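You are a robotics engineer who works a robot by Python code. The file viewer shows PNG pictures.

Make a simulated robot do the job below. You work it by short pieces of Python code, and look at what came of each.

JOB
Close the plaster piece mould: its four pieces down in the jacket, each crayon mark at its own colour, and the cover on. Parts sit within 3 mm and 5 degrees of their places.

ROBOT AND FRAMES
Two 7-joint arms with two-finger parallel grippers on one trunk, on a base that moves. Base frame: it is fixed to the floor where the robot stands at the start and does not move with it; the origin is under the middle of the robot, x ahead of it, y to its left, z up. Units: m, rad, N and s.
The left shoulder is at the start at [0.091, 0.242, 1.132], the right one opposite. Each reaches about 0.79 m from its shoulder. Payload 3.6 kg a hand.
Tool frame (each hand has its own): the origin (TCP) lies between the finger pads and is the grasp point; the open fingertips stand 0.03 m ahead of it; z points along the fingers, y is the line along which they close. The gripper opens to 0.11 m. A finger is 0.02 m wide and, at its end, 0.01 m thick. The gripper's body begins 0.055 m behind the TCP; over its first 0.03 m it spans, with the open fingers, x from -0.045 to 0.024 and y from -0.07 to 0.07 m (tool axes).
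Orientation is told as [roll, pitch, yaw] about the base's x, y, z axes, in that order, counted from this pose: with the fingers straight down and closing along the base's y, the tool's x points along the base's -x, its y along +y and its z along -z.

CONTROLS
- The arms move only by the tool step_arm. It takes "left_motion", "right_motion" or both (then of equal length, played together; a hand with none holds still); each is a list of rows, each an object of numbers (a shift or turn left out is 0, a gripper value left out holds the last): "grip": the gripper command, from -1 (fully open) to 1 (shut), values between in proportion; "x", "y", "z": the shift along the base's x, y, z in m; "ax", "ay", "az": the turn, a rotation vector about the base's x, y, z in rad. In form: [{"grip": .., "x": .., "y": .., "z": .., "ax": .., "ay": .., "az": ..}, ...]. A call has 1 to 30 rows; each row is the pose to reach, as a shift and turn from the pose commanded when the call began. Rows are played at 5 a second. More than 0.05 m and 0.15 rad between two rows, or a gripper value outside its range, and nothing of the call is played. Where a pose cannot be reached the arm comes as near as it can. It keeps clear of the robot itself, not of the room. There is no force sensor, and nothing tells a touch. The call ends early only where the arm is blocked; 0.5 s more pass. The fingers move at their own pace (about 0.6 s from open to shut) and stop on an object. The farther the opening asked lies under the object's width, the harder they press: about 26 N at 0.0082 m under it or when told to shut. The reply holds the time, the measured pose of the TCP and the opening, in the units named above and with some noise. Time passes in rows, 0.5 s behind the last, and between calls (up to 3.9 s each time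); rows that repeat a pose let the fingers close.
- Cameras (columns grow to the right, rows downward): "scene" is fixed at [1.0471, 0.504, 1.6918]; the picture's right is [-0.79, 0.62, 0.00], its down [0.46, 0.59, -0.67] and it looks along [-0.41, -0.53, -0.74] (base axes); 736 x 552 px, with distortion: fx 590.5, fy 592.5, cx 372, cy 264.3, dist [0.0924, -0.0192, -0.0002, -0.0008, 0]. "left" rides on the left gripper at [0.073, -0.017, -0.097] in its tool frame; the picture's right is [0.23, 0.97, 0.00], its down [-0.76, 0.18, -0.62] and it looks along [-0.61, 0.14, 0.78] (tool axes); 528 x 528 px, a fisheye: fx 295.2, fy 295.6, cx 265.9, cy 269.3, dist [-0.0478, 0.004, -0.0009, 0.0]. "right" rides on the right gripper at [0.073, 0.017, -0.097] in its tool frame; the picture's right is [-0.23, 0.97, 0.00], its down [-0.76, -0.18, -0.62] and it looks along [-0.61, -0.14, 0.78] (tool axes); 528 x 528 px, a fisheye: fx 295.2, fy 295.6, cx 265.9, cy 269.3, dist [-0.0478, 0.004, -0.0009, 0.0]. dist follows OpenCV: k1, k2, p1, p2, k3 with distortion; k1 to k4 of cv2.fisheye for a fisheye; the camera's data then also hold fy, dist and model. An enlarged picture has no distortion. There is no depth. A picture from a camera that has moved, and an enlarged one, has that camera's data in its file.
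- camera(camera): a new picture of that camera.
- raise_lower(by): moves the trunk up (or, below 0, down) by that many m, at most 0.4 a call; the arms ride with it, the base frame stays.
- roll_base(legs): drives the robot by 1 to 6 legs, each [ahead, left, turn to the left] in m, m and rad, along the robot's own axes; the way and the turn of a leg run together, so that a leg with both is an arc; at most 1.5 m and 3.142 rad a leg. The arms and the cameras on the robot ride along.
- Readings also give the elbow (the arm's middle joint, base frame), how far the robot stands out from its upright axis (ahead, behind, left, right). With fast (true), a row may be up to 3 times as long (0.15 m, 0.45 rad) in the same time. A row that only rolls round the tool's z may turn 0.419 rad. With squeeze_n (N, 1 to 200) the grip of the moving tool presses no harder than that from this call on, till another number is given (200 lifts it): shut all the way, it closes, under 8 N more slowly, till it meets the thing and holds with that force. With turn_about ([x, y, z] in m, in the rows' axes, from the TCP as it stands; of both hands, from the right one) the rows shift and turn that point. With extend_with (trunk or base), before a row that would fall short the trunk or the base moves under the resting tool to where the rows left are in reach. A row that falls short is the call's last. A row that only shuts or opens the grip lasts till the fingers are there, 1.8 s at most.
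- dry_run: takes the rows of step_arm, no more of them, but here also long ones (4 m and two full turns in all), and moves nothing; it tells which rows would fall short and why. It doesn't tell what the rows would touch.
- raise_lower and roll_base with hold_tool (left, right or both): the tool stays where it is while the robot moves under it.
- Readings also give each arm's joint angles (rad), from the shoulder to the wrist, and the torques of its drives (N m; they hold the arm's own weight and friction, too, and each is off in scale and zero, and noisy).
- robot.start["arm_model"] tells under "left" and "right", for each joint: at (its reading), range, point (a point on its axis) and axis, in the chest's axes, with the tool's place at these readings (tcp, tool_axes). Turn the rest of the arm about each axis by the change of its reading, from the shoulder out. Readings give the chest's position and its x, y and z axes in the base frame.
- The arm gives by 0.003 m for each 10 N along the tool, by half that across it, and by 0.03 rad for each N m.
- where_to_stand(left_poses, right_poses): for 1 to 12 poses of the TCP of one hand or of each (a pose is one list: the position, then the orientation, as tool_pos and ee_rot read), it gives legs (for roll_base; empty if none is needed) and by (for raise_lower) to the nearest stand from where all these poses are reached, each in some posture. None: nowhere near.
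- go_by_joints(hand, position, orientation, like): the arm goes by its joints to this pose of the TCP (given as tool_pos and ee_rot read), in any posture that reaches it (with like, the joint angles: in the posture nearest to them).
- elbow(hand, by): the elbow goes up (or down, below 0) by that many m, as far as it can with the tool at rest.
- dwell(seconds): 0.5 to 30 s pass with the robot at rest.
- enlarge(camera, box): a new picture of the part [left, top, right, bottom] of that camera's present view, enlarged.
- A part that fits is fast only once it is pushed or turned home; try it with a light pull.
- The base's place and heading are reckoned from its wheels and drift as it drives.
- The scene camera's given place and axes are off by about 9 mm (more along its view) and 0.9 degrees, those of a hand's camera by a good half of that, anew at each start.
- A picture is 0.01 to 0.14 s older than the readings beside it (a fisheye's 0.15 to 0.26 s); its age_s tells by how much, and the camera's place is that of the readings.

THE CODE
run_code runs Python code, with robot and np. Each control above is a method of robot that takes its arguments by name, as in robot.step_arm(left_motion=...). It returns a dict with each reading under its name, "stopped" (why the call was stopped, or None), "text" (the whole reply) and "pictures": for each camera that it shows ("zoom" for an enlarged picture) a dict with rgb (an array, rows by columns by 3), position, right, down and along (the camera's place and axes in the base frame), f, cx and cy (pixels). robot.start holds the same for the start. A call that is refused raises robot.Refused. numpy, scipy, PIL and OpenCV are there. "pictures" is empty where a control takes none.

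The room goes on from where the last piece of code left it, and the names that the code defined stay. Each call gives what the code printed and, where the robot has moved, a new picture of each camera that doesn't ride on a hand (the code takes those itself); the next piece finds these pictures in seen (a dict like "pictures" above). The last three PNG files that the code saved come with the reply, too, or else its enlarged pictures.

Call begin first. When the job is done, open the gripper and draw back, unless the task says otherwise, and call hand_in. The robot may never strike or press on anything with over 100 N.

Request:
begin()

```text
The code runs in /workdir/runs/start0.
time_s: 0.0
left_tool_pos: [0.4405, 0.086, 1.1613]
left_ee_rot: [-0.003, -0.003, 0.004]
left_width: 0.1099
left_joint angles: [2.424, 0.442, -1.689, 1.693, 2.861, -2.046, 1.934]
left_joint torques: [9.75, -1.06, 6.24, -2.38, 0.28, 0.09, 0.06]
left_elbow: [0.327, 0.3531, 1.3053]
right_tool_pos: [0.373, -0.1753, 1.1279]
right_ee_rot: [0.0, -0.001, 0.0]
right_width: 0.1097
right_joint angles: [2.262, 0.805, -1.466, 2.126, -1.808, 2.204, -2.527]
right_joint torques: [11.07, -0.82, 6.47, -3.29, -0.05, 0.1, 0.02]
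right_elbow: [0.2986, -0.4458, 1.2467]
trunk travel left (down, up): [-0.249, 0.514]
robot x, y, heading: [0.0022, 0.0023, -0.002]
stands out: [0.496, 0.27, 0.412, 0.511]
chest position: [0.0709, -0.0012, 1.1352]
chest axes: [[0.9803, 0.0, -0.1977], [0.0, 1.0, 0.0001], [0.1977, -0.0001, 0.9803]]
at 0 s; pictures: scene
```

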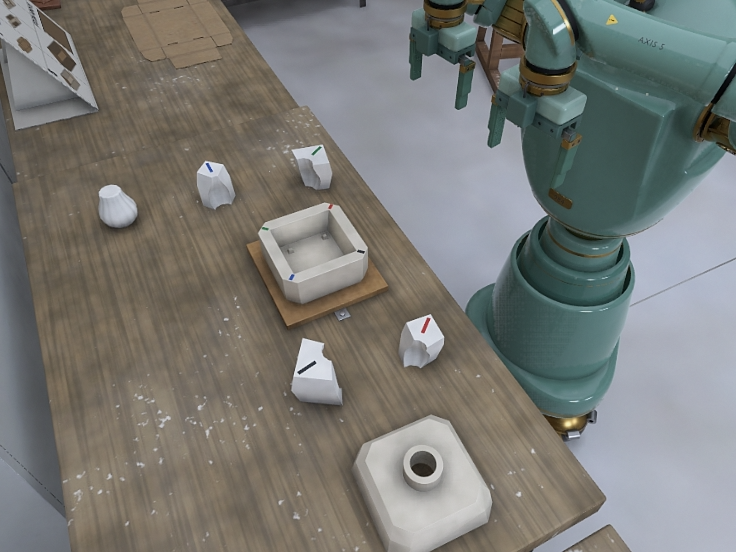

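```python
from PIL import Image
import cv2, json
print(robot.start.keys())
print({k:v for k,v in robot.start['pictures']['scene'].items() if k!='rgb'})
print(robot.start['arm_model'])
def save(p,name):
    Image.fromarray(p['rgb']).save(name)
z=robot.enlarge(camera='scene',box=[230,180,410,340]); save(z['pictures']['zoom'],'a.png')
print({k:v for k,v in z['pictures']['zoom'].items() if k!='rgb'})
l=robot.camera(camera='left'); save(l['pictures']['left'],'l.png')
r=robot.camera(camera='right'); save(r['pictures']['right'],'r.png')
print({k:v for k,v in l['pictures']['left'].items() if k!='rgb'})
print(l['text'])
```

```text
dict_keys(['stopped', 'text', 'time_s', 'left_tool_pos', 'left_ee_rot', 'left_width', 'left_joint angles', 'left_joint torques', 'left_elbow', 'right_tool_pos', 'right_ee_rot', 'right_width', 'right_joint angles', 'right_joint torques', 'right_elbow', 'trunk travel left (down, up)', 'robot x, y, heading', 'stands out', 'chest position', 'chest axes', 'pictures', 'arm_model'])
{'position': array([1.0471, 0.504 , 1.6918]), 'right': array([-0.7872,  0.6167,  0.    ]), 'down': array([ 0.4593,  0.5863, -0.6673]), 'along': array([-0.4115, -0.5253, -0.7448]), 'f': 590.5, 'cx': 372.0, 'cy': 264.3, 'fy': 592.5, 'dist': array([ 0.0924, -0.0192, -0.0002, -0.0008,  0.    ]), 'model': 'radial', 'age_s': 0.125}
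{'left': {'at': [2.42391, 0.44209, -1.68948, 1.69279, 2.8599, -2.0457, 1.93382], 'range': [[-1.15192, 2.96706], [-0.40143, 2.56563], [-2.56563, 2.56563], [0.03491, 2.51327], [-2.86234, 2.86234], [-2.86234, 2.86234], [-3.00197, 3.00197]], 'point': [[0.0193, 0.1737, 0.0002], [0.0193, 0.2418, 0.0002], [0.0749, 0.2818, 0.0639], [0.2154, 0.3491, 0.2197], [0.261, 0.2714, 0.2549], [0.3184, 0.0868, 0.2858], [0.3295, 0.0866, 0.2319]], 'axis': [[0.0, -1.0, 0.0001], [-0.7536, 0.0, 0.6573], [-0.5941, -0.4279, -0.6812], [0.7151, 0.1069, -0.6908], [-0.2934, 0.9429, -0.1578], [-0.8943, 0.3067, 0.3259], [-0.2013, 0.0029, 0.9795]], 'slides': [False, False, False, False, False, False, False], 'tcp': [0.3567, 0.0862, 0.0996], 'tool_axes': [[-0.9795, -0.0027, -0.2013], [-0.0021, 1.0, -0.0034], [0.2013, -0.0029, -0.9795]]}, 'right': {'at': [2.26177, 0.80495, -1.46573, 2.12633, -1.80834, 2.20453, -2.52689], 'range': [[-1.15192, 2.96706], [-0.40143, 2.56563], [-2.56563, 2.56563], [0.03491, 2.51327], [-2.86234, 2.86234], [-2.86234, 2.86234], [-3.00197, 3.00197]], 'point': [[0.0193, -0.1736, 0.0002], [0.0193, -0.2416, 0.0002], [0.0693, -0.3091, 0.0416], [0.2001, -0.4464, 0.1538], [0.2328, -0.3647, 0.1936], [0.2584, -0.1755, 0.2375], [0.2693, -0.1755, 0.1835]], 'axis': [[0.0, -1.0, 0.0001], [0.6377, 0.0, -0.7703], [0.534, -0.7207, 0.4421], [-0.6924, -0.0726, 0.7179], [0.1307, 0.9658, 0.2237], [-0.3907, 0.7072, -0.5892], [0.1976, -0.0003, -0.9803]], 'slides': [False, False, False, False, False, False, False], 'tcp': [0.2959, -0.1756, 0.0512], 'tool_axes': [[-0.9803, -0.0001, -0.1976], [-0.0001, 1.0, -0.0003], [0.1976, -0.0003, -0.9803]]}}
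{'position': array([1.0471, 0.504 , 1.6918]), 'right': array([-0.7872,  0.6167,  0.    ]), 'down': array([ 0.4593,  0.5863, -0.6673]), 'along': array([-0.4115, -0.5253, -0.7448]), 'f': 2043.0, 'cx': 546.4, 'cy': 289.8, 'age_s': 0.125}
{'position': array([0.3688, 0.0698, 1.2586]), 'right': array([-0.2314,  0.9728, -0.0039]), 'down': array([0.7593, 0.1831, 0.6244]), 'along': array([ 0.6082,  0.1415, -0.7811]), 'f': 295.2, 'cx': 265.9, 'cy': 269.3, 'fy': 295.6, 'dist': array([-0.0478,  0.004 , -0.0009,  0.    ]), 'model': 'fisheye', 'age_s': 0.228}
taken
at 0 s; pictures: a.png, l.png, r.png
```

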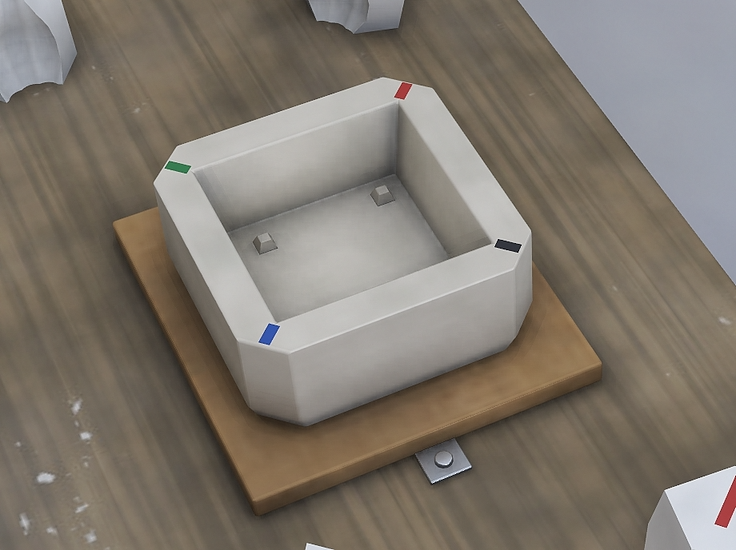

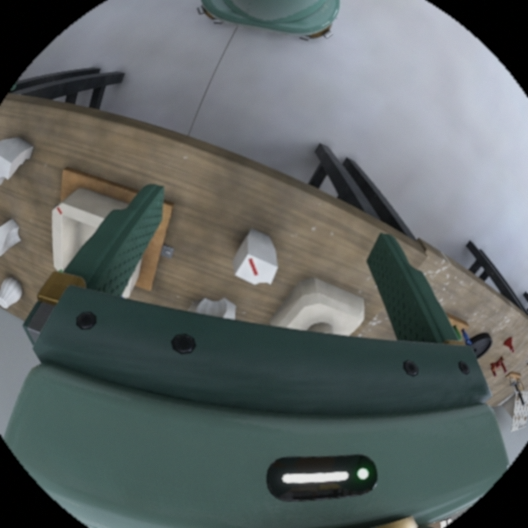

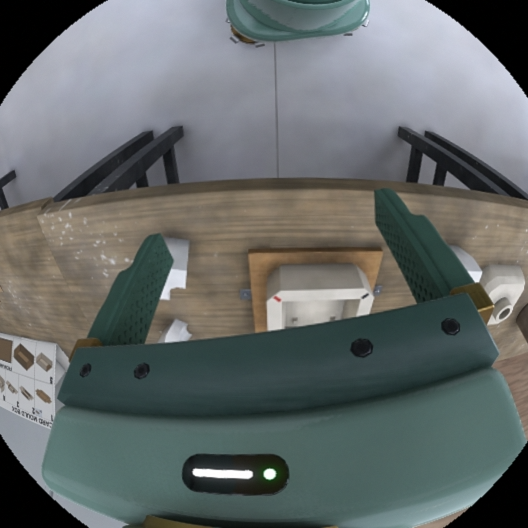

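```python
Z={}
boxes={'green':[270,125,360,205],'blue':[170,145,260,225],'red':[375,300,470,380],'black':[265,325,370,420],'cover':[335,395,515,552],'vase':[80,170,160,240]}
ims=[]
for k,b in boxes.items():
    z=robot.enlarge(camera='scene',box=b)['pictures']['zoom']; Z[k]=z; print(k,z['rgb'].shape,z['f'],z['cx'],z['cy'])
def tile(l,name,cols=2):
    h=max(a.shape[0] for a in l); w=max(a.shape[1] for a in l)
    rows=(len(l)+cols-1)//cols
    o=np.zeros((h*rows,w*cols,3),np.uint8)
    for i,a in enumerate(l):
        o[(i//cols)*h:(i//cols)*h+a.shape[0],(i%cols)*w:(i%cols)*w+a.shape[1]]=a
    Image.fromarray(o).save(name)
tile([Z['green']['rgb'],Z['blue']['rgb']],'a.png')
tile([Z['red']['rgb'],Z['black']['rgb']],'b.png')
tile([Z['cover']['rgb'],Z['vase']['rgb']],'c.png')
```

```text
green (550, 736, 3) 4101.0 762.1 959.1
blue (550, 736, 3) 4096.7 1446.4 818.9
red (550, 736, 3) 4092.4 18.9 -246.1
black (550, 736, 3) 3459.5 685.7 -353.1
cover (550, 736, 3) 2138.5 177.9 -467.7
vase (550, 736, 3) 4714.9 2343.1 739.5
at 0 s; pictures: a.png, b.png, c.png
```

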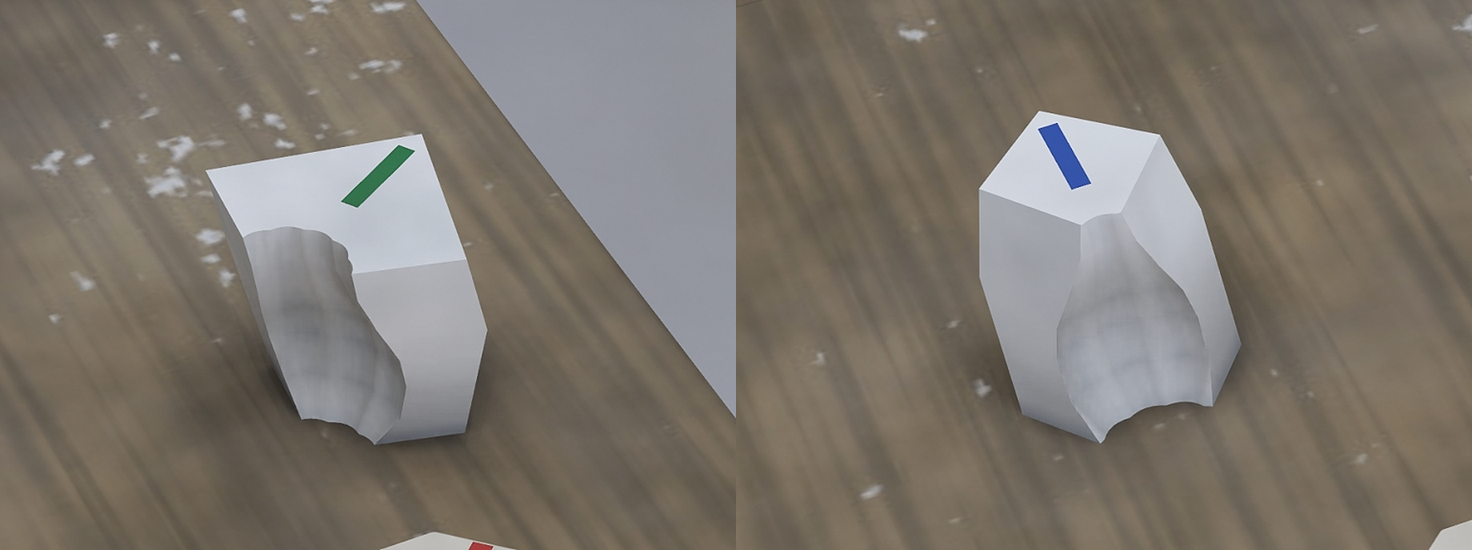

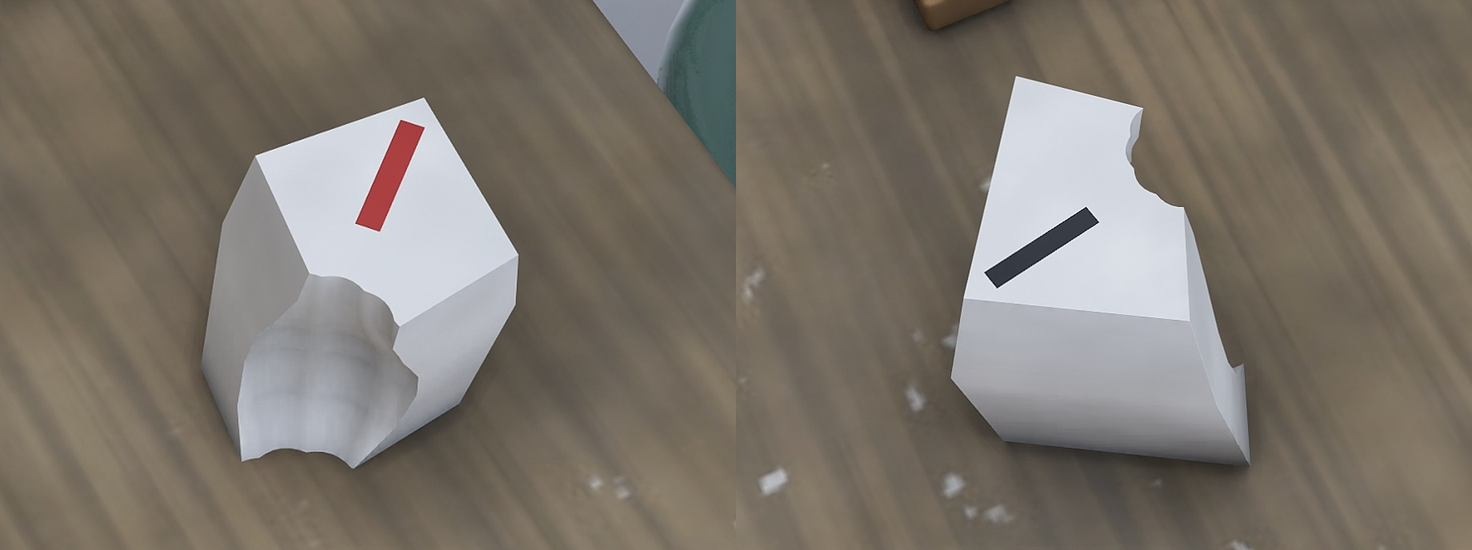

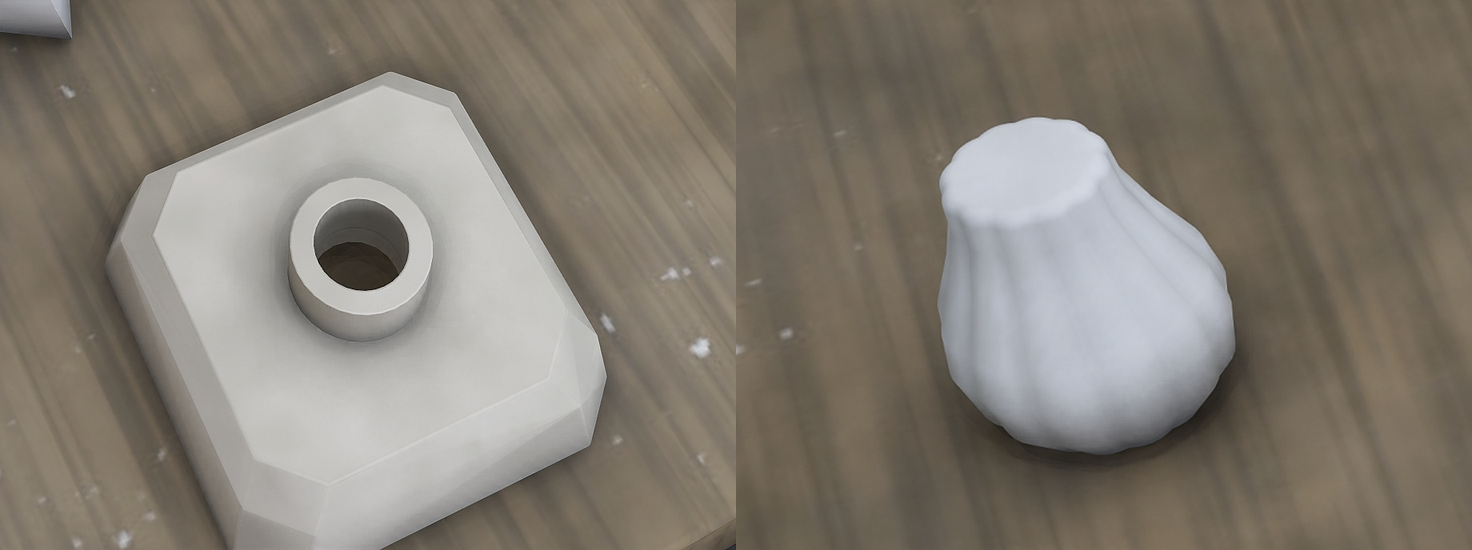

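```python
from scipy.spatial.transform import Rotation as Rot
from scipy.optimize import least_squares
np.set_printoptions(precision=4,suppress=True,linewidth=150)
def camR(p):
    R=np.array([p['right'],p['down'],p['along']],float).T
    u,s,vt=np.linalg.svd(R); return u@vt
def Kof(p): return np.array([[p['f'],0,p['cx']],[0,p.get('fy',p['f']),p['cy']],[0,0,1.]])
def nrm(p,uv):
    uv=np.array(uv,float).reshape(-1,1,2); m=p.get('model')
    if m=='fisheye': n=cv2.fisheye.undistortPoints(uv,Kof(p),np.array(p['dist'],float))
    elif m=='radial': n=cv2.undistortPoints(uv,Kof(p),np.array(p['dist'],float))
    else: n=cv2.undistortPoints(uv,Kof(p),None)
    n=n.reshape(-1,2); d=np.c_[n,np.ones(len(n))]; return d/np.linalg.norm(d,axis=1)[:,None]
def ray(p,uv): return (camR(p)@nrm(p,uv).T).T
def projc(p,X):
    X=np.atleast_2d(X); m=p.get('model'); fx=p['f']; fy=p.get('fy',fx)
    if m=='fisheye':
        r=np.hypot(X[:,0],X[:,1]); th=np.arctan2(r,X[:,2]); k=p['dist']
        td=th*(1+k[0]*th**2+k[1]*th**4+k[2]*th**6+k[3]*th**8); s=td/np.maximum(r,1e-12)
        x,y=X[:,0]*s,X[:,1]*s
    else:
        x,y=X[:,0]/X[:,2],X[:,1]/X[:,2]
        if m=='radial':
            k1,k2,p1,p2,k3=p['dist']; r2=x*x+y*y; g=1+k1*r2+k2*r2**2+k3*r2**3
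            x,y=x*g+2*p1*x*y+p2*(r2+2*x*x), y*g+p1*(r2+2*y*y)+2*p2*x*y
    return np.c_[fx*x+p['cx'],fy*y+p['cy']]
def proj(p,X): return projc(p,(np.atleast_2d(X)-p['position'])@camR(p))
def onz(p,uv,z):
    d=ray(p,uv); t=(z-p['position'][2])/d[:,2]; return p['position']+d*t[:,None]
def tri(obs):
    A=np.zeros((3,3));b=np.zeros(3)
    for p,uv in obs:
        d=ray(p,uv)[0]; M=np.eye(3)-np.outer(d,d); A+=M; b+=M@p['position']
    X=np.linalg.solve(A,b)
    return X,[round(float(np.linalg.norm(np.cross(X-p['position'],ray(p,uv)[0]))),4) for p,uv in obs]
S0=robot.start['pictures']['scene']; L0=l['pictures']['left']; R0=r['pictures']['right']
print('red piece mark',tri([(S0,(426,325)),(L0,(253,266))]))
print('jacket red',tri([(S0,(331,206)),(L0,(59,211)),(R0,(277,298))]))
print('jacket black',tri([(S0,(361,251)),(R0,(367,292))]))
print('bolt',tri([(S0,(343,314)),(L0,(169,253)),(R0,(378,290))]))
```

```text
red piece mark (array([0.6319, 0.113 , 0.9175]), [0.0015, 0.0015])
jacket red (array([ 0.591 , -0.2095,  0.9192]), [0.0021, 0.0038, 0.0029])
jacket black (array([ 0.6134, -0.0793,  0.9155]), [0.0016, 0.0016])
bolt (array([ 0.6932, -0.0343,  0.8411]), [0.0013, 0.0041, 0.0036])
at 0 s; pictures: none, as the robot has not moved
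```

```python
JZ=dict(Z['green']); JZ.update(f=2043.0,cx=546.4,cy=289.8)
zt=0.917
tops={'green':[(422,134),(466,260),(353,274),(244,237),(206,170)],
'blue':[(1039-736,111),(1160-736,135),(1122-736,213),(1081-736,225),(979-736,189)],
'red':[(424,98),(518,255),(400,326),(309,273),(256,155)],
'black':[(964-736,298),(1016-736,76),(1143-736,108),(1184-736,207),(1190-736,321)]}
for k,v in tops.items():
    P=onz(Z[k],v,zt); print(k); print(P[:,:2]); print(np.linalg.norm(np.roll(P,-1,0)-P,axis=1))
print('bottoms')
print(onz(Z['green'],[(466,432),(375,444),(302,419)],0.84))
print(onz(Z['blue'],[(1023-736,414),(1101-736,443),(1212-736,406),(1241-736,345)],0.84))
print(onz(Z['red'],[(202,368),(241,461),(354,468),(461,404)],0.84))
print(onz(Z['black'],[(1004-736,441),(1250-736,466),(1244-736,365)],0.84))
P=onz(JZ,[(399,103),(494,243),(277,320),(194,171)],zt); print(P,np.linalg.norm(np.roll(P,-1,0)-P,axis=1),P.mean(0))
print(onz(Z['cover'],[(361,235)],0.92))
print(onz(S0,[(305,107),(605,500),(15,185),(70,550)],0.84))
print(onz(S0,[(110,190)],0.91))
```

```text
green
[[ 0.4904 -0.3772]
 [ 0.5155 -0.3184]
 [ 0.5459 -0.3337]
 [ 0.5618 -0.3686]
 [ 0.5529 -0.4032]]
[0.064  0.034  0.0383 0.0358 0.0677]
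blue
[[ 0.7133 -0.4791]
 [ 0.6902 -0.4466]
 [ 0.7165 -0.4213]
 [ 0.7285 -0.4239]
 [ 0.7444 -0.4571]]
[0.0399 0.0364 0.0123 0.0368 0.0381]
red
[[0.611  0.1026]
 [0.6241 0.1494]
 [0.6582 0.1472]
 [0.665  0.1236]
 [0.653  0.0908]]
[0.0486 0.0343 0.0246 0.035  0.0436]
black
[[0.8504 0.062 ]
 [0.8016 0.0126]
 [0.7805 0.0423]
 [0.7899 0.0745]
 [0.8086 0.1034]]
[0.0695 0.0364 0.0336 0.0344 0.0588]
bottoms
[[ 0.5124 -0.3299  0.84  ]
 [ 0.5382 -0.3429  0.84  ]
 [ 0.5496 -0.367   0.84  ]]
[[ 0.7533 -0.4468  0.84  ]
 [ 0.7407 -0.4205  0.84  ]
 [ 0.706  -0.4143  0.84  ]
 [ 0.6851 -0.4336  0.84  ]]
[[0.6662 0.0909 0.84  ]
 [0.6758 0.1172 0.84  ]
 [0.6556 0.1356 0.84  ]
 [0.623  0.138  0.84  ]]
[[0.8469 0.0627 0.84  ]
 [0.7983 0.1105 0.84  ]
 [0.7812 0.0842 0.84  ]]
[[ 0.5976 -0.2024  0.917 ]
 [ 0.6203 -0.085   0.917 ]
 [ 0.7382 -0.1099  0.917 ]
 [ 0.7152 -0.2267  0.917 ]] [0.1196 0.1205 0.119  0.1201] [ 0.6678 -0.156   0.917 ]
[[0.7845 0.28   0.92  ]]
[[ 0.3825 -0.6175  0.84  ]
 [ 0.5919  0.4529  0.84  ]
 [ 1.0342 -0.7415  0.84  ]
 [ 1.1997  0.0545  0.84  ]]
[[ 0.8992 -0.5175  0.91  ]]
at 0 s; pictures: none, as the robot has not moved
```

```python
def P6(x,y,z,yaw=0): return [x,y,z,0,0,yaw]
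w=robot.where_to_stand(left_poses=[P6(0.81,0.06,0.9),P6(0.785,0.28,0.9),P6(0.64,0.12,0.9),P6(0.668,-0.156,0.92),P6(0.668,-0.156,1.08),P6(0.81,0.06,1.08),P6(0.785,0.28,1.08)],
 right_poses=[P6(0.72,-0.45,0.9),P6(0.53,-0.36,0.9),P6(0.668,-0.156,0.92),P6(0.72,-0.45,1.05)])
print(w)
print(robot.dry_run(left_motion=[{'x':0.37,'y':-0.02,'z':-0.25}])['text'])
print(robot.dry_run(left_motion=[{'x':0.23,'y':-0.24,'z':-0.1}])['text'])
z=robot.enlarge(camera='scene',box=[400,100,736,460]); save(z['pictures']['zoom'],'a.png')
```

```text
{'stopped': None, 'text': 'legs: [[0.3, -0.075, 0.0], [0.0, 0.0, -0.262]]\nby: 0.1', 'legs': [[0.3, -0.075, 0.0], [0.0, 0.0, -0.262]], 'by': 0.1, 'pictures': {}}
left hand would fall short: row 1 (row 1: the arm is stretched; short by 0.175 m and 0.0 rad; no clear posture reaches the last pose from here; it does with the base 0.2 m ahead and 0.0 to the left; with extend_with the robot looks for a place from which the rows are in reach)
left hand would fall short: row 1 (row 1: joint 2 at its end (1 is at the shoulder); short by 0.131 m and 0.0 rad; no clear posture reaches the last pose from here; it does with the base 0.2 m ahead and 0.0 to the left; with extend_with the robot looks for a place from which the rows are in reach)
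at 0 s; pictures: scene, a.png
```

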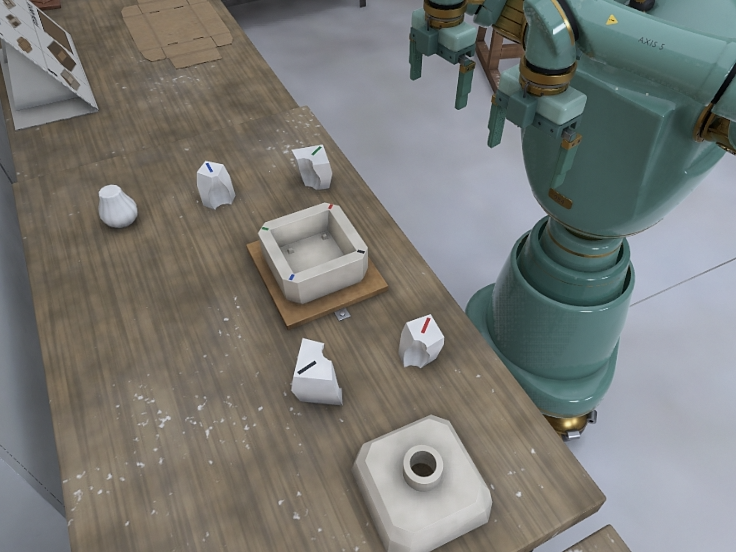

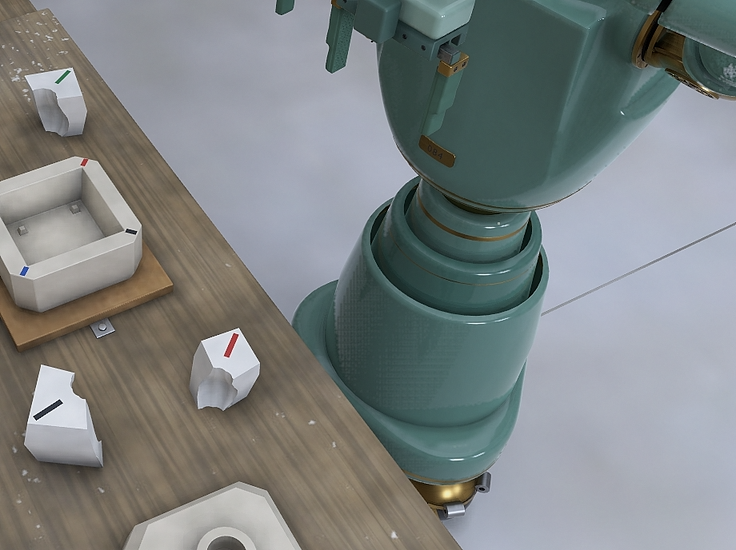

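```python
print('feet R',onz(R0,[(181,130),(150,133),(402,131),(427,134)],0.0))
print('feet L',onz(L0,[(122,75),(97,72),(321,147),(349,160)],0.0))
print('edge R',onz(R0,[(100,187),(200,179),(300,178),(430,184)],0.84))
print('base front R',onz(R0,[(300,41),(245,40),(350,33)],0.05))
for zz in (0.6,0.7,0.8,0.9): print(zz,onz(S0,[(585,243),(560,200),(524,150)],zz))
print(tri([(S0,(560,200)),(S0,(560,200))]) if 0 else '')
a=robot.enlarge(camera='right',box=[100,0,500,260])['pictures']['zoom']; save(a,'a.png')
a=robot.enlarge(camera='left',box=[0,0,420,260])['pictures']['zoom']; save(a,'b.png')
```

```text
feet R [[ 0.4337 -0.5614  0.    ]
 [ 0.3972 -0.7011  0.    ]
 [ 0.6225  0.3785  0.    ]
 [ 0.6437  0.5117  0.    ]]
feet L [[ 0.4393 -0.5654  0.    ]
 [ 0.4197 -0.7068  0.    ]
 [ 0.6289  0.3737  0.    ]
 [ 0.6492  0.5159  0.    ]]
edge R [[ 0.3769 -0.4439  0.84  ]
 [ 0.4171 -0.2822  0.84  ]
 [ 0.4488 -0.1469  0.84  ]
 [ 0.488   0.0555  0.84  ]]
base front R [[ 0.1803 -0.0043  0.05  ]
 [ 0.1325 -0.2028  0.05  ]
 [ 0.1645  0.1966  0.05  ]]
0.6 [[-0.0261  0.0103  0.6   ]
 [-0.1033 -0.1347  0.6   ]
 [-0.1916 -0.3451  0.6   ]]
0.7 [[ 0.0722  0.0555  0.7   ]
 [ 0.0021 -0.0762  0.7   ]
 [-0.0781 -0.2673  0.7   ]]
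0.8 [[ 0.1705  0.1008  0.8   ]
 [ 0.1074 -0.0177  0.8   ]
 [ 0.0353 -0.1895  0.8   ]]
0.9 [[ 0.2688  0.146   0.9   ]
 [ 0.2128  0.0408  0.9   ]
 [ 0.1488 -0.1118  0.9   ]]
at 0 s; pictures: a.png, b.png
```

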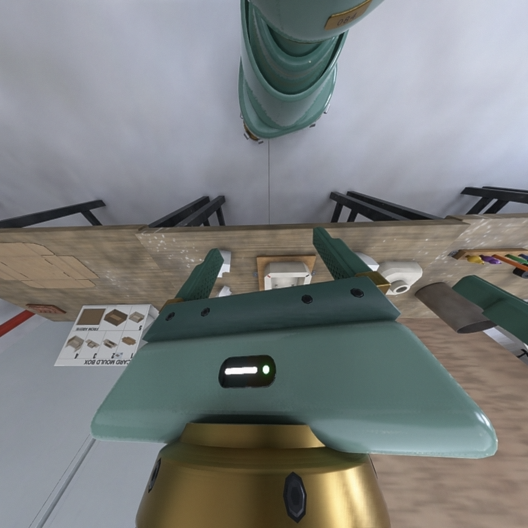

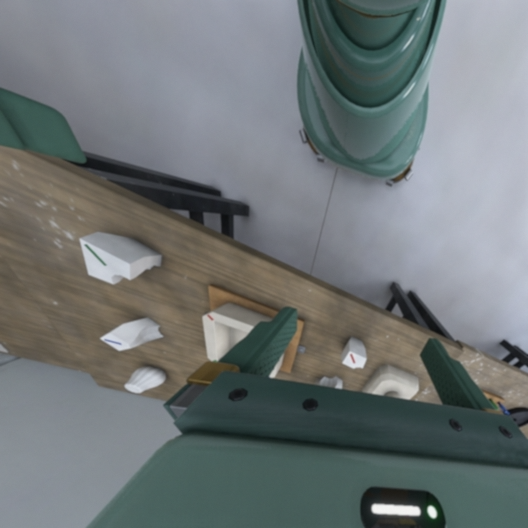

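```python
def show(r):
    for k in ('stopped','time_s','left_tool_pos','left_ee_rot','left_width','right_tool_pos','right_ee_rot','right_width','robot x, y, heading','chest position'):
        if k in r: print(k,r[k],end=' | ')
    print()
ST=robot.raise_lower(by=0.08); show(ST); print(ST['chest axes'],ST['stands out'])
AM=robot.start['arm_model']
R_DOWN=np.diag([-1.,1,-1])
def Rrpy(rpy): return Rot.from_euler('xyz',rpy).as_matrix()@R_DOWN
def rpyR(R): return Rot.from_matrix(R@R_DOWN.T).as_euler('xyz')
def fk_chest(h,q):
    m=AM[h]; R=np.eye(3); t=np.zeros(3); pts=[]
    for i in range(7):
        a=np.array(m['axis'][i]); a=a/np.linalg.norm(a); p=np.array(m['point'][i])
        pts.append(R@p+t)
        Ri=Rot.from_rotvec(a*(q[i]-m['at'][i])).as_matrix()
        t=R@(p-Ri@p)+t; R=R@Ri
    return R@np.array(m['tcp'])+t, R@np.array(m['tool_axes']).T, pts
def fk(h,q,st):
    C=np.array(st['chest axes']).T; c=np.array(st['chest position'])
    p,R,pts=fk_chest(h,q); return C@p+c,C@R,[C@x+c for x in pts]
for h in ('left','right'):
    p,R,pts=fk(h,ST[h+'_joint angles'],ST); print(p,rpyR(R),ST[h+'_tool_pos'],pts)
```

```text
stopped None | time_s 1.5 | left_tool_pos [0.4434, 0.0872, 1.2407] | left_ee_rot [-0.005, -0.001, 0.004] | left_width 0.1099 | right_tool_pos [0.3735, -0.1766, 1.2063] | right_ee_rot [0.0, -0.004, -0.001] | right_width 0.1097 | robot x, y, heading [0.0023, 0.0023, -0.002] | chest position [0.0458, 0.0007, 1.2157] | 
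[[0.9922, 0.0, -0.1244], [0.0, 1.0, 0.0001], [0.1244, -0.0001, 0.9922]] [0.498, 0.27, 0.405, 0.503]
[0.4422 0.0865 1.2422] [-0.0068 -0.0012  0.0033] [0.4434, 0.0872, 1.2407] [array([0.065 , 0.1744, 1.2135]), array([0.065 , 0.2425, 1.2135]), array([0.1308, 0.2786, 1.2693]), array([0.2974, 0.3367, 1.4012]), array([0.3579, 0.2644, 1.423 ]), array([0.4419, 0.0879, 1.4323]), array([0.442 , 0.0874, 1.3773])]
[ 0.3725 -0.1749  1.2064] [-0.0013 -0.0039  0.0007] [0.3735, -0.1766, 1.2063] [array([ 0.065 , -0.1729,  1.2135]), array([ 0.065 , -0.2409,  1.2135]), array([ 0.1222, -0.3069,  1.2472]), array([ 0.2734, -0.4401,  1.3363]), array([ 0.3211, -0.3612,  1.3651]), array([ 0.3718, -0.1746,  1.3964]), array([ 0.372 , -0.1747,  1.3413])]
at 2 s; pictures: scene
```

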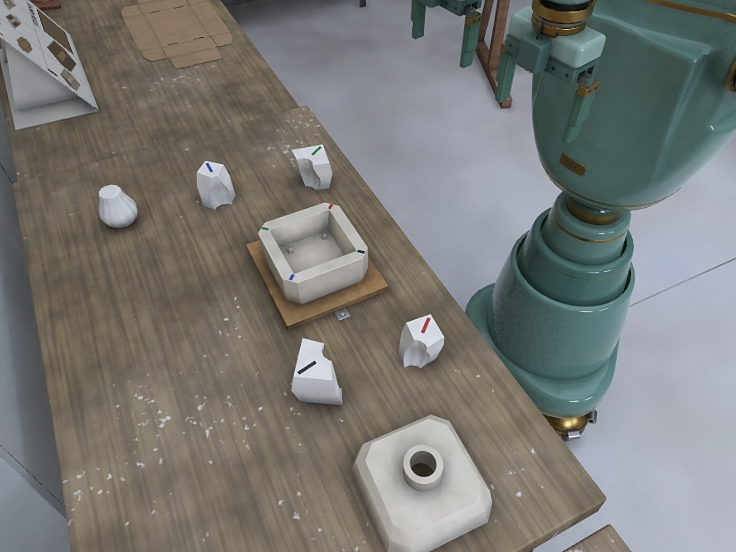

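```python
import time
def ik(h,p,R,st,q0=None,n=6,rng=np.random.default_rng(0),margin=0.08):
    lo=np.array([x[0] for x in AM[h]['range']])+margin; hi=np.array([x[1] for x in AM[h]['range']])-margin
    C=np.array(st['chest axes']).T; c=np.array(st['chest position'])
    pc=C.T@(np.array(p)-c); Rc=C.T@R
    if q0 is None: q0=np.array(AM[h]['at'])
    best=None
    for i in range(n):
        qs=np.clip(q0 if i==0 else q0+rng.normal(0,0.8,7),lo+1e-3,hi-1e-3)
        def f(q):
            a,B,_=fk_chest(h,q); return np.r_[a-pc,0.2*Rot.from_matrix(B@Rc.T).as_rotvec(),0.0003*(q-q0)]
        s=least_squares(f,qs,bounds=(lo,hi),max_nfev=40)
        e=np.linalg.norm(s.fun[:6])
        if best is None or e<best[0]: best=(e,s.x)
        if e<1e-3: break
    return best
def stand(x,y,th,cx=0.0435,cz=1.2157,pitch=0.1247):
    Rz=Rot.from_euler('z',th).as_matrix()
    return {'chest axes':(Rz@Rot.from_euler('y',pitch).as_matrix()).T,'chest position':Rz@np.array([cx,0,cz])+[x,y,0]}
T={'left':[(0.81,0.06,0.9),(0.785,0.28,0.9),(0.785,0.28,1.03),(0.64,0.12,0.9),(0.668,-0.156,0.92),(0.668,-0.156,1.05),(0.69,-0.19,1.0)],'right':[(0.72,-0.45,0.9),(0.53,-0.36,0.9),(0.668,-0.156,0.92),(0.668,-0.156,1.05)]}
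t0=time.time()
for sx,sy,th in [(0.25,-0.06,-0.195),(0.28,-0.06,-0.195)]:
    st=stand(sx,sy,th); print(sx,sy)
    for h in T:
        for p in T[h]:
            e,q=ik(h,p,Rrpy([0,0,th]),st,n=2); print(h,p,round(e,3),q.round(2))
print(time.time()-t0)
```

```text
0.25 -0.06
left (0.81, 0.06, 0.9) 0.0 [ 1.58  0.67 -1.79  1.5   1.94 -1.51  1.29]
left (0.785, 0.28, 0.9) 0.0 [ 1.59  1.2  -1.83  1.61  1.93 -1.44  0.84]
left (0.785, 0.28, 1.03) 0.0 [ 1.96  1.25 -1.88  1.69  2.22 -1.82  1.  ]
left (0.64, 0.12, 0.9) 0.0 [ 1.63  1.06 -1.96  2.26  1.68 -1.48  1.69]
left (0.668, -0.156, 0.92) 0.0 [ 1.68  0.14 -1.88  1.61  1.98 -1.49  1.91]
left (0.668, -0.156, 1.05) 0.0 [ 1.95  0.17 -1.78  1.67  2.31 -1.66  1.95]
left (0.69, -0.19, 1.0) 0.0 [ 1.84  0.05 -1.83  1.46  2.22 -1.6   1.85]
right (0.72, -0.45, 0.9) 0.0 [ 1.56  0.77 -1.77  1.43 -2.07  1.51 -2.91]
right (0.53, -0.36, 0.9) 0.0 [ 1.57  1.05 -1.92  2.31 -2.38  1.52 -2.26]
right (0.668, -0.156, 0.92) 0.0 [ 1.55  0.25 -1.72  1.68 -2.24  1.68 -2.19]
right (0.668, -0.156, 1.05) 0.0 [ 1.81  0.27 -1.62  1.74 -2.06  1.87 -2.27]
0.28 -0.06
left (0.81, 0.06, 0.9) 0.0 [ 1.57  0.72 -1.79  1.64  1.9  -1.52  1.39]
left (0.785, 0.28, 0.9) 0.0 [ 1.74  1.26 -2.02  1.74  1.9  -1.38  0.88]
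left (0.785, 0.28, 1.03) 0.0 [ 2.    1.33 -1.91  1.83  2.21 -1.83  1.06]
left (0.64, 0.12, 0.9) 0.0 [ 1.61  1.08 -1.99  2.36  1.62 -1.5   1.78]
left (0.668, -0.156, 0.92) 0.0 [ 1.66  0.14 -1.86  1.71  1.94 -1.52  2.03]
left (0.668, -0.156, 1.05) 0.0 [ 1.97  0.16 -1.78  1.77  2.3  -1.64  2.04]
left (0.69, -0.19, 1.0) 0.0 [ 1.85  0.05 -1.83  1.57  2.2  -1.58  1.95]
right (0.72, -0.45, 0.9) 0.0 [ 1.57  0.86 -1.79  1.58 -2.09  1.5  -2.84]
right (0.53, -0.36, 0.9) 0.0 [ 1.59  1.1  -1.98  2.41 -2.44  1.52 -2.21]
right (0.668, -0.156, 0.92) 0.0 [ 1.55  0.28 -1.74  1.81 -2.27  1.68 -2.09]
right (0.668, -0.156, 1.05) 0.0 [ 1.81  0.3  -1.61  1.87 -2.06  1.86 -2.17]
4.348950147628784
at 2 s; pictures: none, as the robot has not moved
```

```python
ST=robot.roll_base(legs=[[0.25,-0.06,0],[0,0,-0.195]]); show(ST); print(ST['text'][:300])
l=robot.camera(camera='left'); save(l['pictures']['left'],'l.png')
r=robot.camera(camera='right'); save(r['pictures']['right'],'r.png')
```

```text
stopped None | time_s 6.3 | left_tool_pos [0.7027, -0.0605, 1.2418] | left_ee_rot [-0.003, -0.005, -0.191] | left_width 0.1099 | right_tool_pos [0.5855, -0.3038, 1.2079] | right_ee_rot [0.001, -0.002, -0.194] | right_width 0.1097 | robot x, y, heading [0.2539, -0.06, -0.19] | chest position [0.2976, -0.0689, 1.216] | 
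time_s: 6.3
left_tool_pos: [0.7027, -0.0605, 1.2418]
left_ee_rot: [-0.003, -0.005, -0.191]
left_width: 0.1099
left_joint angles: [2.4, 0.394, -1.815, 1.588, 2.861, -1.972, 1.777]
left_joint torques: [10.44, -0.79, 6.47, -2.48, 0.21, 0.08, 0.04]
left_elbow: [0.6118, 0.2105, 1.4017]
right_tool_pos: [0
at 6 s; pictures: scene, l.png, r.png
```

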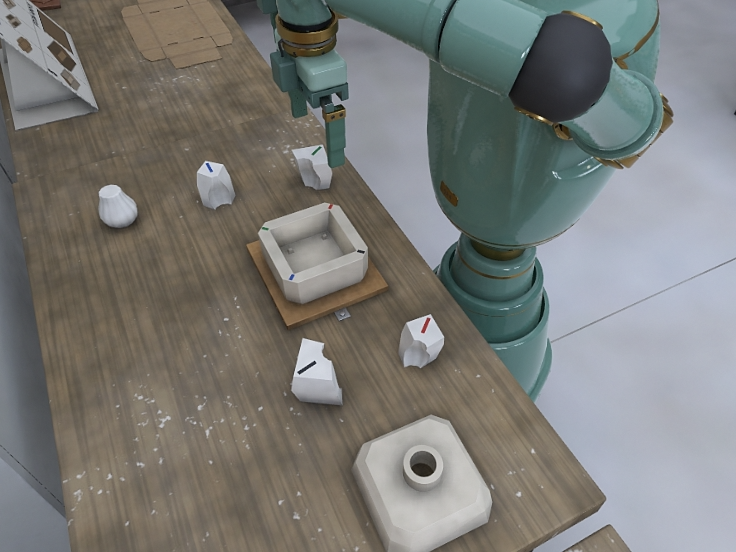

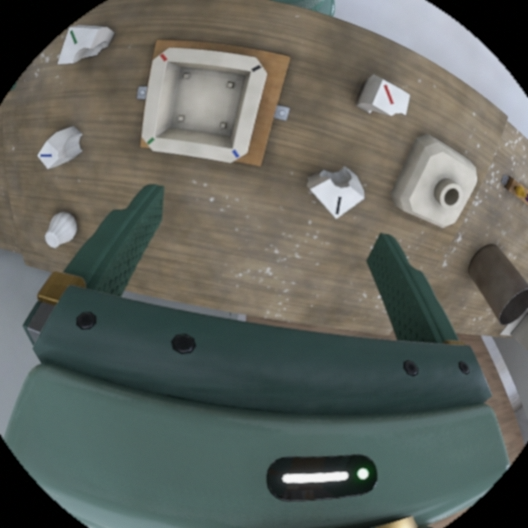

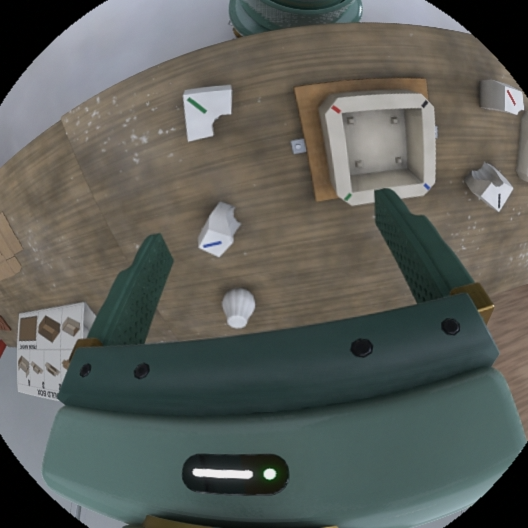

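```python
OBJ={'jacket':np.array([0.668,-0.156,0.90]),'green':np.array([0.527,-0.362,0.89]),'blue':np.array([0.717,-0.447,0.89]),'red':np.array([0.64,0.12,0.89]),'black':np.array([0.812,0.06,0.89]),'cover':np.array([0.785,0.28,0.89])}
def zoomat(cam,X,rad,base=None):
    if base is None: base=robot.camera(camera=cam)['pictures'][cam]
    d=X-base['position']; d/=np.linalg.norm(d); a=np.cross(d,[0.3,0.2,1]); a/=np.linalg.norm(a); b=np.cross(d,a)
    t=np.linspace(0,2*np.pi,16); uv=proj(base,X+rad*(np.outer(np.cos(t),a)+np.outer(np.sin(t),b)))
    H,W=base['rgb'].shape[:2]
    box=[int(max(0,uv[:,0].min())),int(max(0,uv[:,1].min())),int(min(W,uv[:,0].max())),int(min(H,uv[:,1].max()))]
    res=robot.enlarge(camera=cam,box=box); z=res['pictures']['zoom']; return z
Lb=l['pictures']['left']; Rb=r['pictures']['right']
V={}
V['Lj']=zoomat('left',OBJ['jacket'],0.11,Lb); V['Rj']=zoomat('right',OBJ['jacket'],0.11,Rb)
V['Rg']=zoomat('right',OBJ['green'],0.06,Rb); V['Rb']=zoomat('right',OBJ['blue'],0.06,Rb)
V['Lr']=zoomat('left',OBJ['red'],0.06,Lb); V['Lk']=zoomat('left',OBJ['black'],0.06,Lb)
for k,v in V.items(): print(k,{a:b for a,b in v.items() if a!='rgb'})
tile([V['Lj']['rgb'],V['Rj']['rgb']],'a.png'); tile([V[k]['rgb'] for k in ('Rg','Rb','Lr','Lk')],'b.png')
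print(robot.enlarge(camera='left',box=[100,100,200,200]).keys())
```

```text
Lj {'position': array([ 0.6279, -0.0636,  1.3407]), 'right': array([-0.037 ,  0.9993, -0.0048]), 'down': array([0.7793, 0.0319, 0.6258]), 'along': array([ 0.6256,  0.0194, -0.7799]), 'f': 599.2, 'cx': 466.0, 'cy': 745.2, 'age_s': 0.23}
Rj {'position': array([ 0.516 , -0.2732,  1.304 ]), 'right': array([0.4099, 0.9121, 0.0018]), 'down': array([ 0.7121, -0.3212,  0.6242]), 'along': array([ 0.57  , -0.2546, -0.7812]), 'f': 640.1, 'cx': -92.6, 'cy': 648.0, 'age_s': 0.205}
Rg {'position': array([ 0.516 , -0.2732,  1.304 ]), 'right': array([0.4099, 0.9121, 0.0018]), 'down': array([ 0.7121, -0.3212,  0.6242]), 'along': array([ 0.57  , -0.2546, -0.7812]), 'f': 1185.5, 'cx': 552.8, 'cy': 1053.6, 'age_s': 0.205}
Rb {'position': array([ 0.516 , -0.2732,  1.304 ]), 'right': array([0.4099, 0.9121, 0.0018]), 'down': array([ 0.7121, -0.3212,  0.6242]), 'along': array([ 0.57  , -0.2546, -0.7812]), 'f': 1969.7, 'cx': 588.7, 'cy': 515.1, 'age_s': 0.205}
Lr {'position': array([ 0.6279, -0.0636,  1.3407]), 'right': array([-0.037 ,  0.9993, -0.0048]), 'down': array([0.7793, 0.0319, 0.6258]), 'along': array([ 0.6256,  0.0194, -0.7799]), 'f': 1032.5, 'cx': -301.8, 'cy': 1074.2, 'age_s': 0.23}
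Lk {'position': array([ 0.6279, -0.0636,  1.3407]), 'right': array([-0.037 ,  0.9993, -0.0048]), 'down': array([0.7793, 0.0319, 0.6258]), 'along': array([ 0.6256,  0.0194, -0.7799]), 'f': 1892.1, 'cx': -228.2, 'cy': 828.6, 'age_s': 0.23}
dict_keys(['stopped', 'text', '3.35 times; it has an f, cx and cy of its own', 'pictures'])
at 6 s; pictures: a.png, b.png
```

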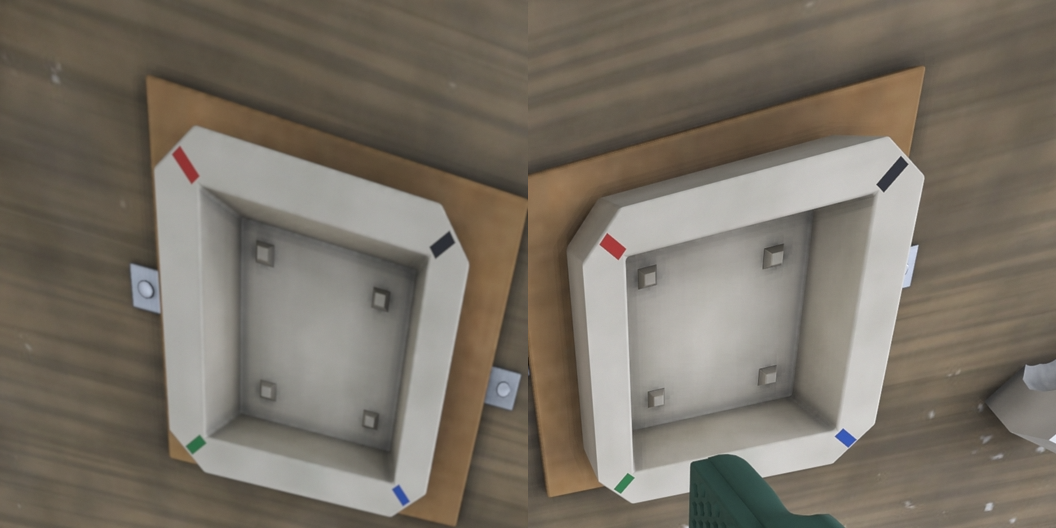

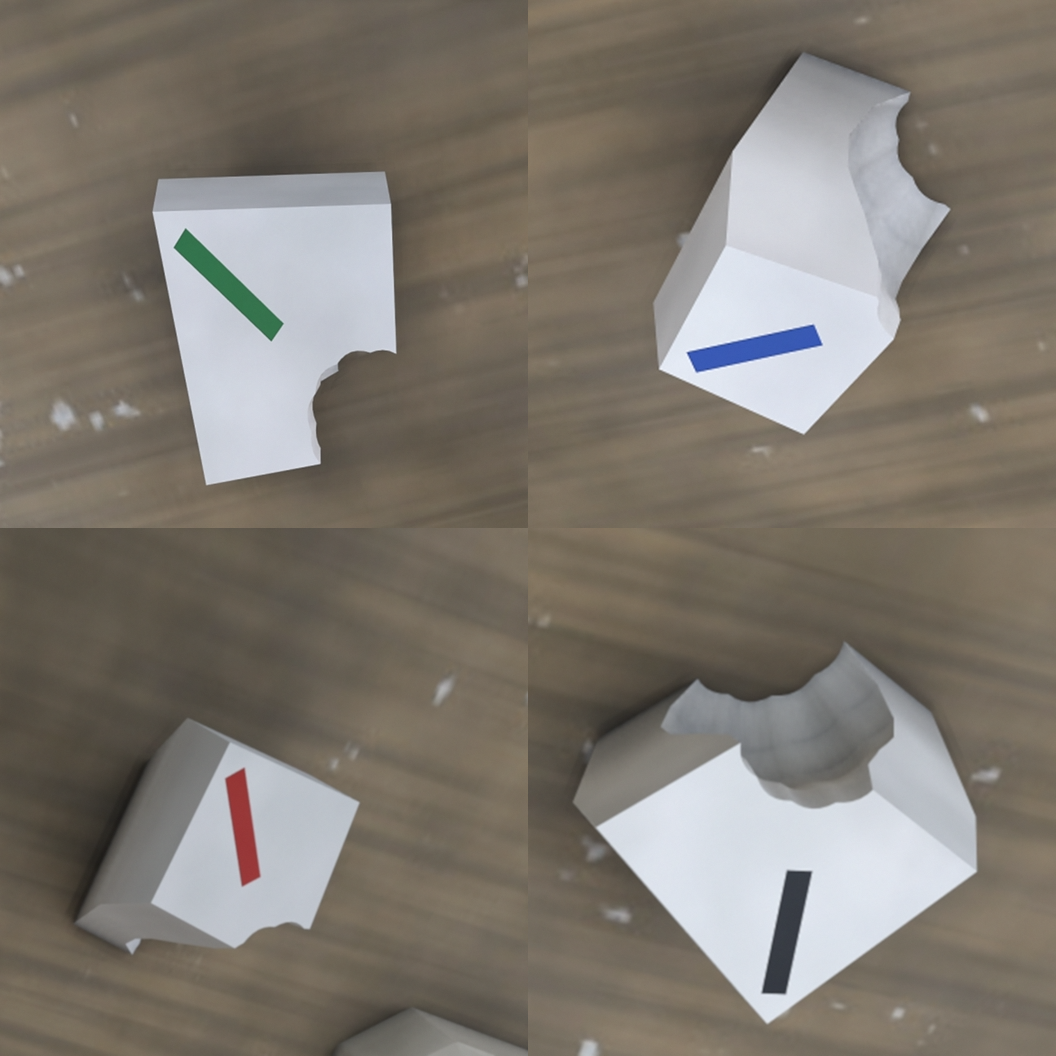

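```python
def rd(n=1):
    global ST
    out=[]
    for i in range(n):
        ST=robot.dwell(seconds=0.5); out.append(ST)
    return out
o=rd(6)
for h in ('left','right'):
    print(np.array([x[h+'_tool_pos']+x[h+'_ee_rot']+[x[h+'_width']] for x in o]))
print(np.array([x['left_joint angles'] for x in o])); print(np.array([x['left_joint torques'] for x in o]))
def meas(h,o=None):
    if o is None: o=[ST]
    p=np.mean([x[h+'_tool_pos'] for x in o],0); R=Rot.from_matrix([Rrpy(x[h+'_ee_rot']) for x in o]).mean().as_matrix()
    return p,R
CMD={h:list(meas(h,o)) for h in ('left','right')}
c=robot.camera(camera='left')['pictures']['left']; p,R=meas('left'); print(R.T@(c['position']-p), R.T@camR(c), c['position'])
c=robot.camera(camera='right')['pictures']['right']; p,R=meas('right'); print(R.T@(c['position']-p), R.T@camR(c), c['position'])
```

```text
[[ 0.7029 -0.06    1.2418 -0.003  -0.005  -0.191   0.1099]
 [ 0.7042 -0.0607  1.243  -0.003  -0.005  -0.191   0.1099]
 [ 0.7043 -0.0607  1.2431 -0.003  -0.005  -0.191   0.1099]
 [ 0.7043 -0.0607  1.2431 -0.003  -0.005  -0.191   0.1099]
 [ 0.7042 -0.0607  1.2431 -0.003  -0.005  -0.191   0.1099]
 [ 0.7042 -0.0607  1.2431 -0.003  -0.005  -0.191   0.1099]]
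[[ 0.5858 -0.3033  1.2079  0.001  -0.002  -0.194   0.1097]
 [ 0.5853 -0.3042  1.2067  0.001  -0.002  -0.194   0.1097]
 [ 0.5853 -0.3042  1.2067  0.001  -0.002  -0.194   0.1097]
 [ 0.5853 -0.3042  1.2067  0.001  -0.002  -0.194   0.1097]
 [ 0.5853 -0.3042  1.2067  0.001  -0.002  -0.194   0.1097]
 [ 0.5853 -0.3042  1.2067  0.001  -0.002  -0.194   0.1097]]
[[ 2.4    0.394 -1.815  1.59   2.861 -1.97   1.777]
 [ 2.4    0.394 -1.815  1.588  2.861 -1.97   1.777]
 [ 2.4    0.394 -1.815  1.588  2.861 -1.97   1.777]
 [ 2.4    0.394 -1.815  1.588  2.861 -1.97   1.777]
 [ 2.4    0.394 -1.815  1.588  2.861 -1.97   1.777]
 [ 2.4    0.394 -1.815  1.588  2.861 -1.97   1.777]]
[[10.02 -0.55  6.2  -2.75  0.28  0.1   0.04]
 [10.46 -0.48  6.12 -2.16  0.25  0.1   0.02]
 [10.31 -0.43  6.31 -2.77  0.32  0.14  0.09]
 [ 9.83 -0.4   6.38 -2.78  0.28  0.09  0.01]
 [10.48 -0.73  6.13 -2.71  0.3   0.14  0.02]
 [10.32 -0.74  6.18 -2.64  0.31  0.12  0.04]]
[ 0.0738 -0.0181 -0.0969] [[ 0.2259 -0.7645 -0.6038]
 [ 0.9741  0.1765  0.1411]
 [-0.0012 -0.62    0.7846]] [ 0.6279 -0.0641  1.3397]
[ 0.0736  0.0177 -0.0975] [[-0.2259 -0.7621 -0.6068]
 [ 0.9742 -0.1767 -0.1407]
 [ 0.     -0.6229  0.7823]] [ 0.5163 -0.2727  1.3041]
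at 9 s; pictures: scene
```

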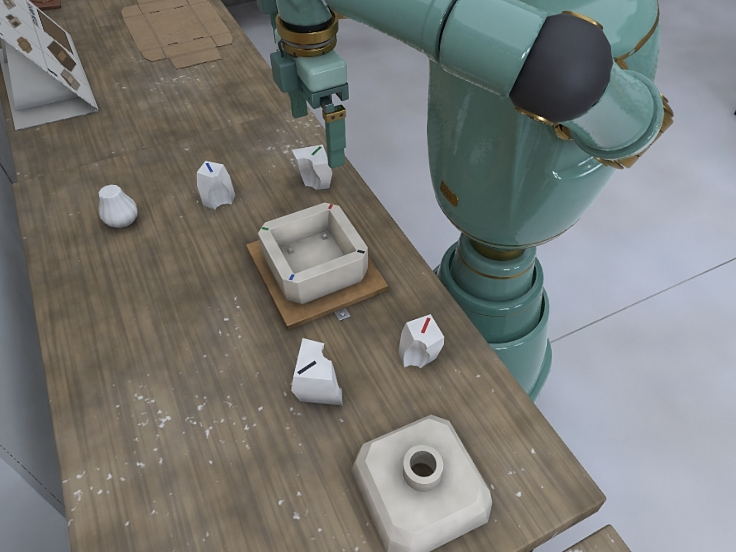

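```python
def Rz(a): return Rot.from_euler('z',a).as_matrix()
def Ry(yaw,tilt=0,roll=0):
    # tilt>0: fingers point towards hand's "forward" (away from camera side)
    return Rz(yaw)@Rot.from_euler('y',-tilt).as_matrix()@Rot.from_euler('x',roll).as_matrix()@R_DOWN
def rows_for(h,p,R,grip=None,v=0.04,w=0.13,hold=0):
    p0,R0_=CMD[h]; dp=np.array(p)-p0; rv=Rot.from_matrix(R@R0_.T).as_rotvec()
    n=int(max(1,np.ceil(np.linalg.norm(dp)/v),np.ceil(np.linalg.norm(rv)/w)))
    return dp,rv,n
def mk(dp,rv,s,grip):
    d=dict(x=float(dp[0]*s),y=float(dp[1]*s),z=float(dp[2]*s),ax=float(rv[0]*s),ay=float(rv[1]*s),az=float(rv[2]*s))
    if grip is not None: d['grip']=float(grip)
    return d
def move(h,p=None,R=None,grip=None,v=0.04,w=0.13,hold=0,check=True,**kw):
    global ST
    if p is None: p=CMD[h][0]
    if R is None: R=CMD[h][1]
    p=np.array(p,float)
    while True:
        dp,rv,n=rows_for(h,p,R,v=v,w=w)
        m=min(n,30-hold)
        rows=[mk(dp,rv,(i+1)/n,grip) for i in range(m)]
        if m==n: rows+= [rows[-1]]*hold
        if check:
            t=robot.dry_run(**{h+'_motion':rows})['text']
            if 'fall short' in t and 'would fall short' in t: print('DRY:',t); return False
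        ST=robot.step_arm(**{h+'_motion':rows},**kw)
        s=m/n
        CMD[h]=[CMD[h][0]+dp*s,Rot.from_rotvec(rv*s).as_matrix()@CMD[h][1]]
        pm,Rm=meas(h); e=pm-CMD[h][0]; er=Rot.from_matrix(Rm@CMD[h][1].T).as_rotvec()
        if ST['stopped'] or np.linalg.norm(e)>0.006:
            print('STOP/DEV',ST['stopped'],e,er,ST['text'][:400]); return False
        if m==n: return True
def err(h):
    pm,Rm=meas(h); return (pm-CMD[h][0])*1000,Rot.from_matrix(Rm@CMD[h][1].T).as_rotvec()
print(robot.dry_run(left_motion=[{'y':0.02}])['text'])
VIEWS=[]
def snap(h,names,rad={'jacket':0.115,'cover':0.12}):
    b=robot.camera(camera=h)['pictures'][h]
    e={'h':h,'base':b,'st':ST,'cmd':[x.copy() for x in CMD[h]],'z':{}}
    for k in names:
        try: e['z'][k]=zoomat(h,OBJ[k],rad.get(k,0.06),b)
        except Exception as ex: print(k,ex)
    VIEWS.append(e); return e
print(move('left',[0.72,0.16,1.12],Ry(-0.195)),err('left'))
print(move('right',[0.66,-0.33,1.10],Ry(-0.195)),err('right'))
a=snap('left',['red','black','cover','jacket']); b=snap('right',['green','blue','jacket'])
tile([a['base']['rgb'],b['base']['rgb']],'a.png'); tile([v['rgb'] for v in a['z'].values()],'b.png'); tile([v['rgb'] for v in b['z'].values()],'c.png')
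```

```text
every row is in reach
True (array([-0.8, -2.5, -0.4]), array([ 0.0023,  0.0016, -0.    ]))
True (array([-2.3,  2.1,  0.8]), array([ 0.0006, -0.0022,  0.001 ]))
at 13 s; pictures: scene, a.png, b.png, c.png
```

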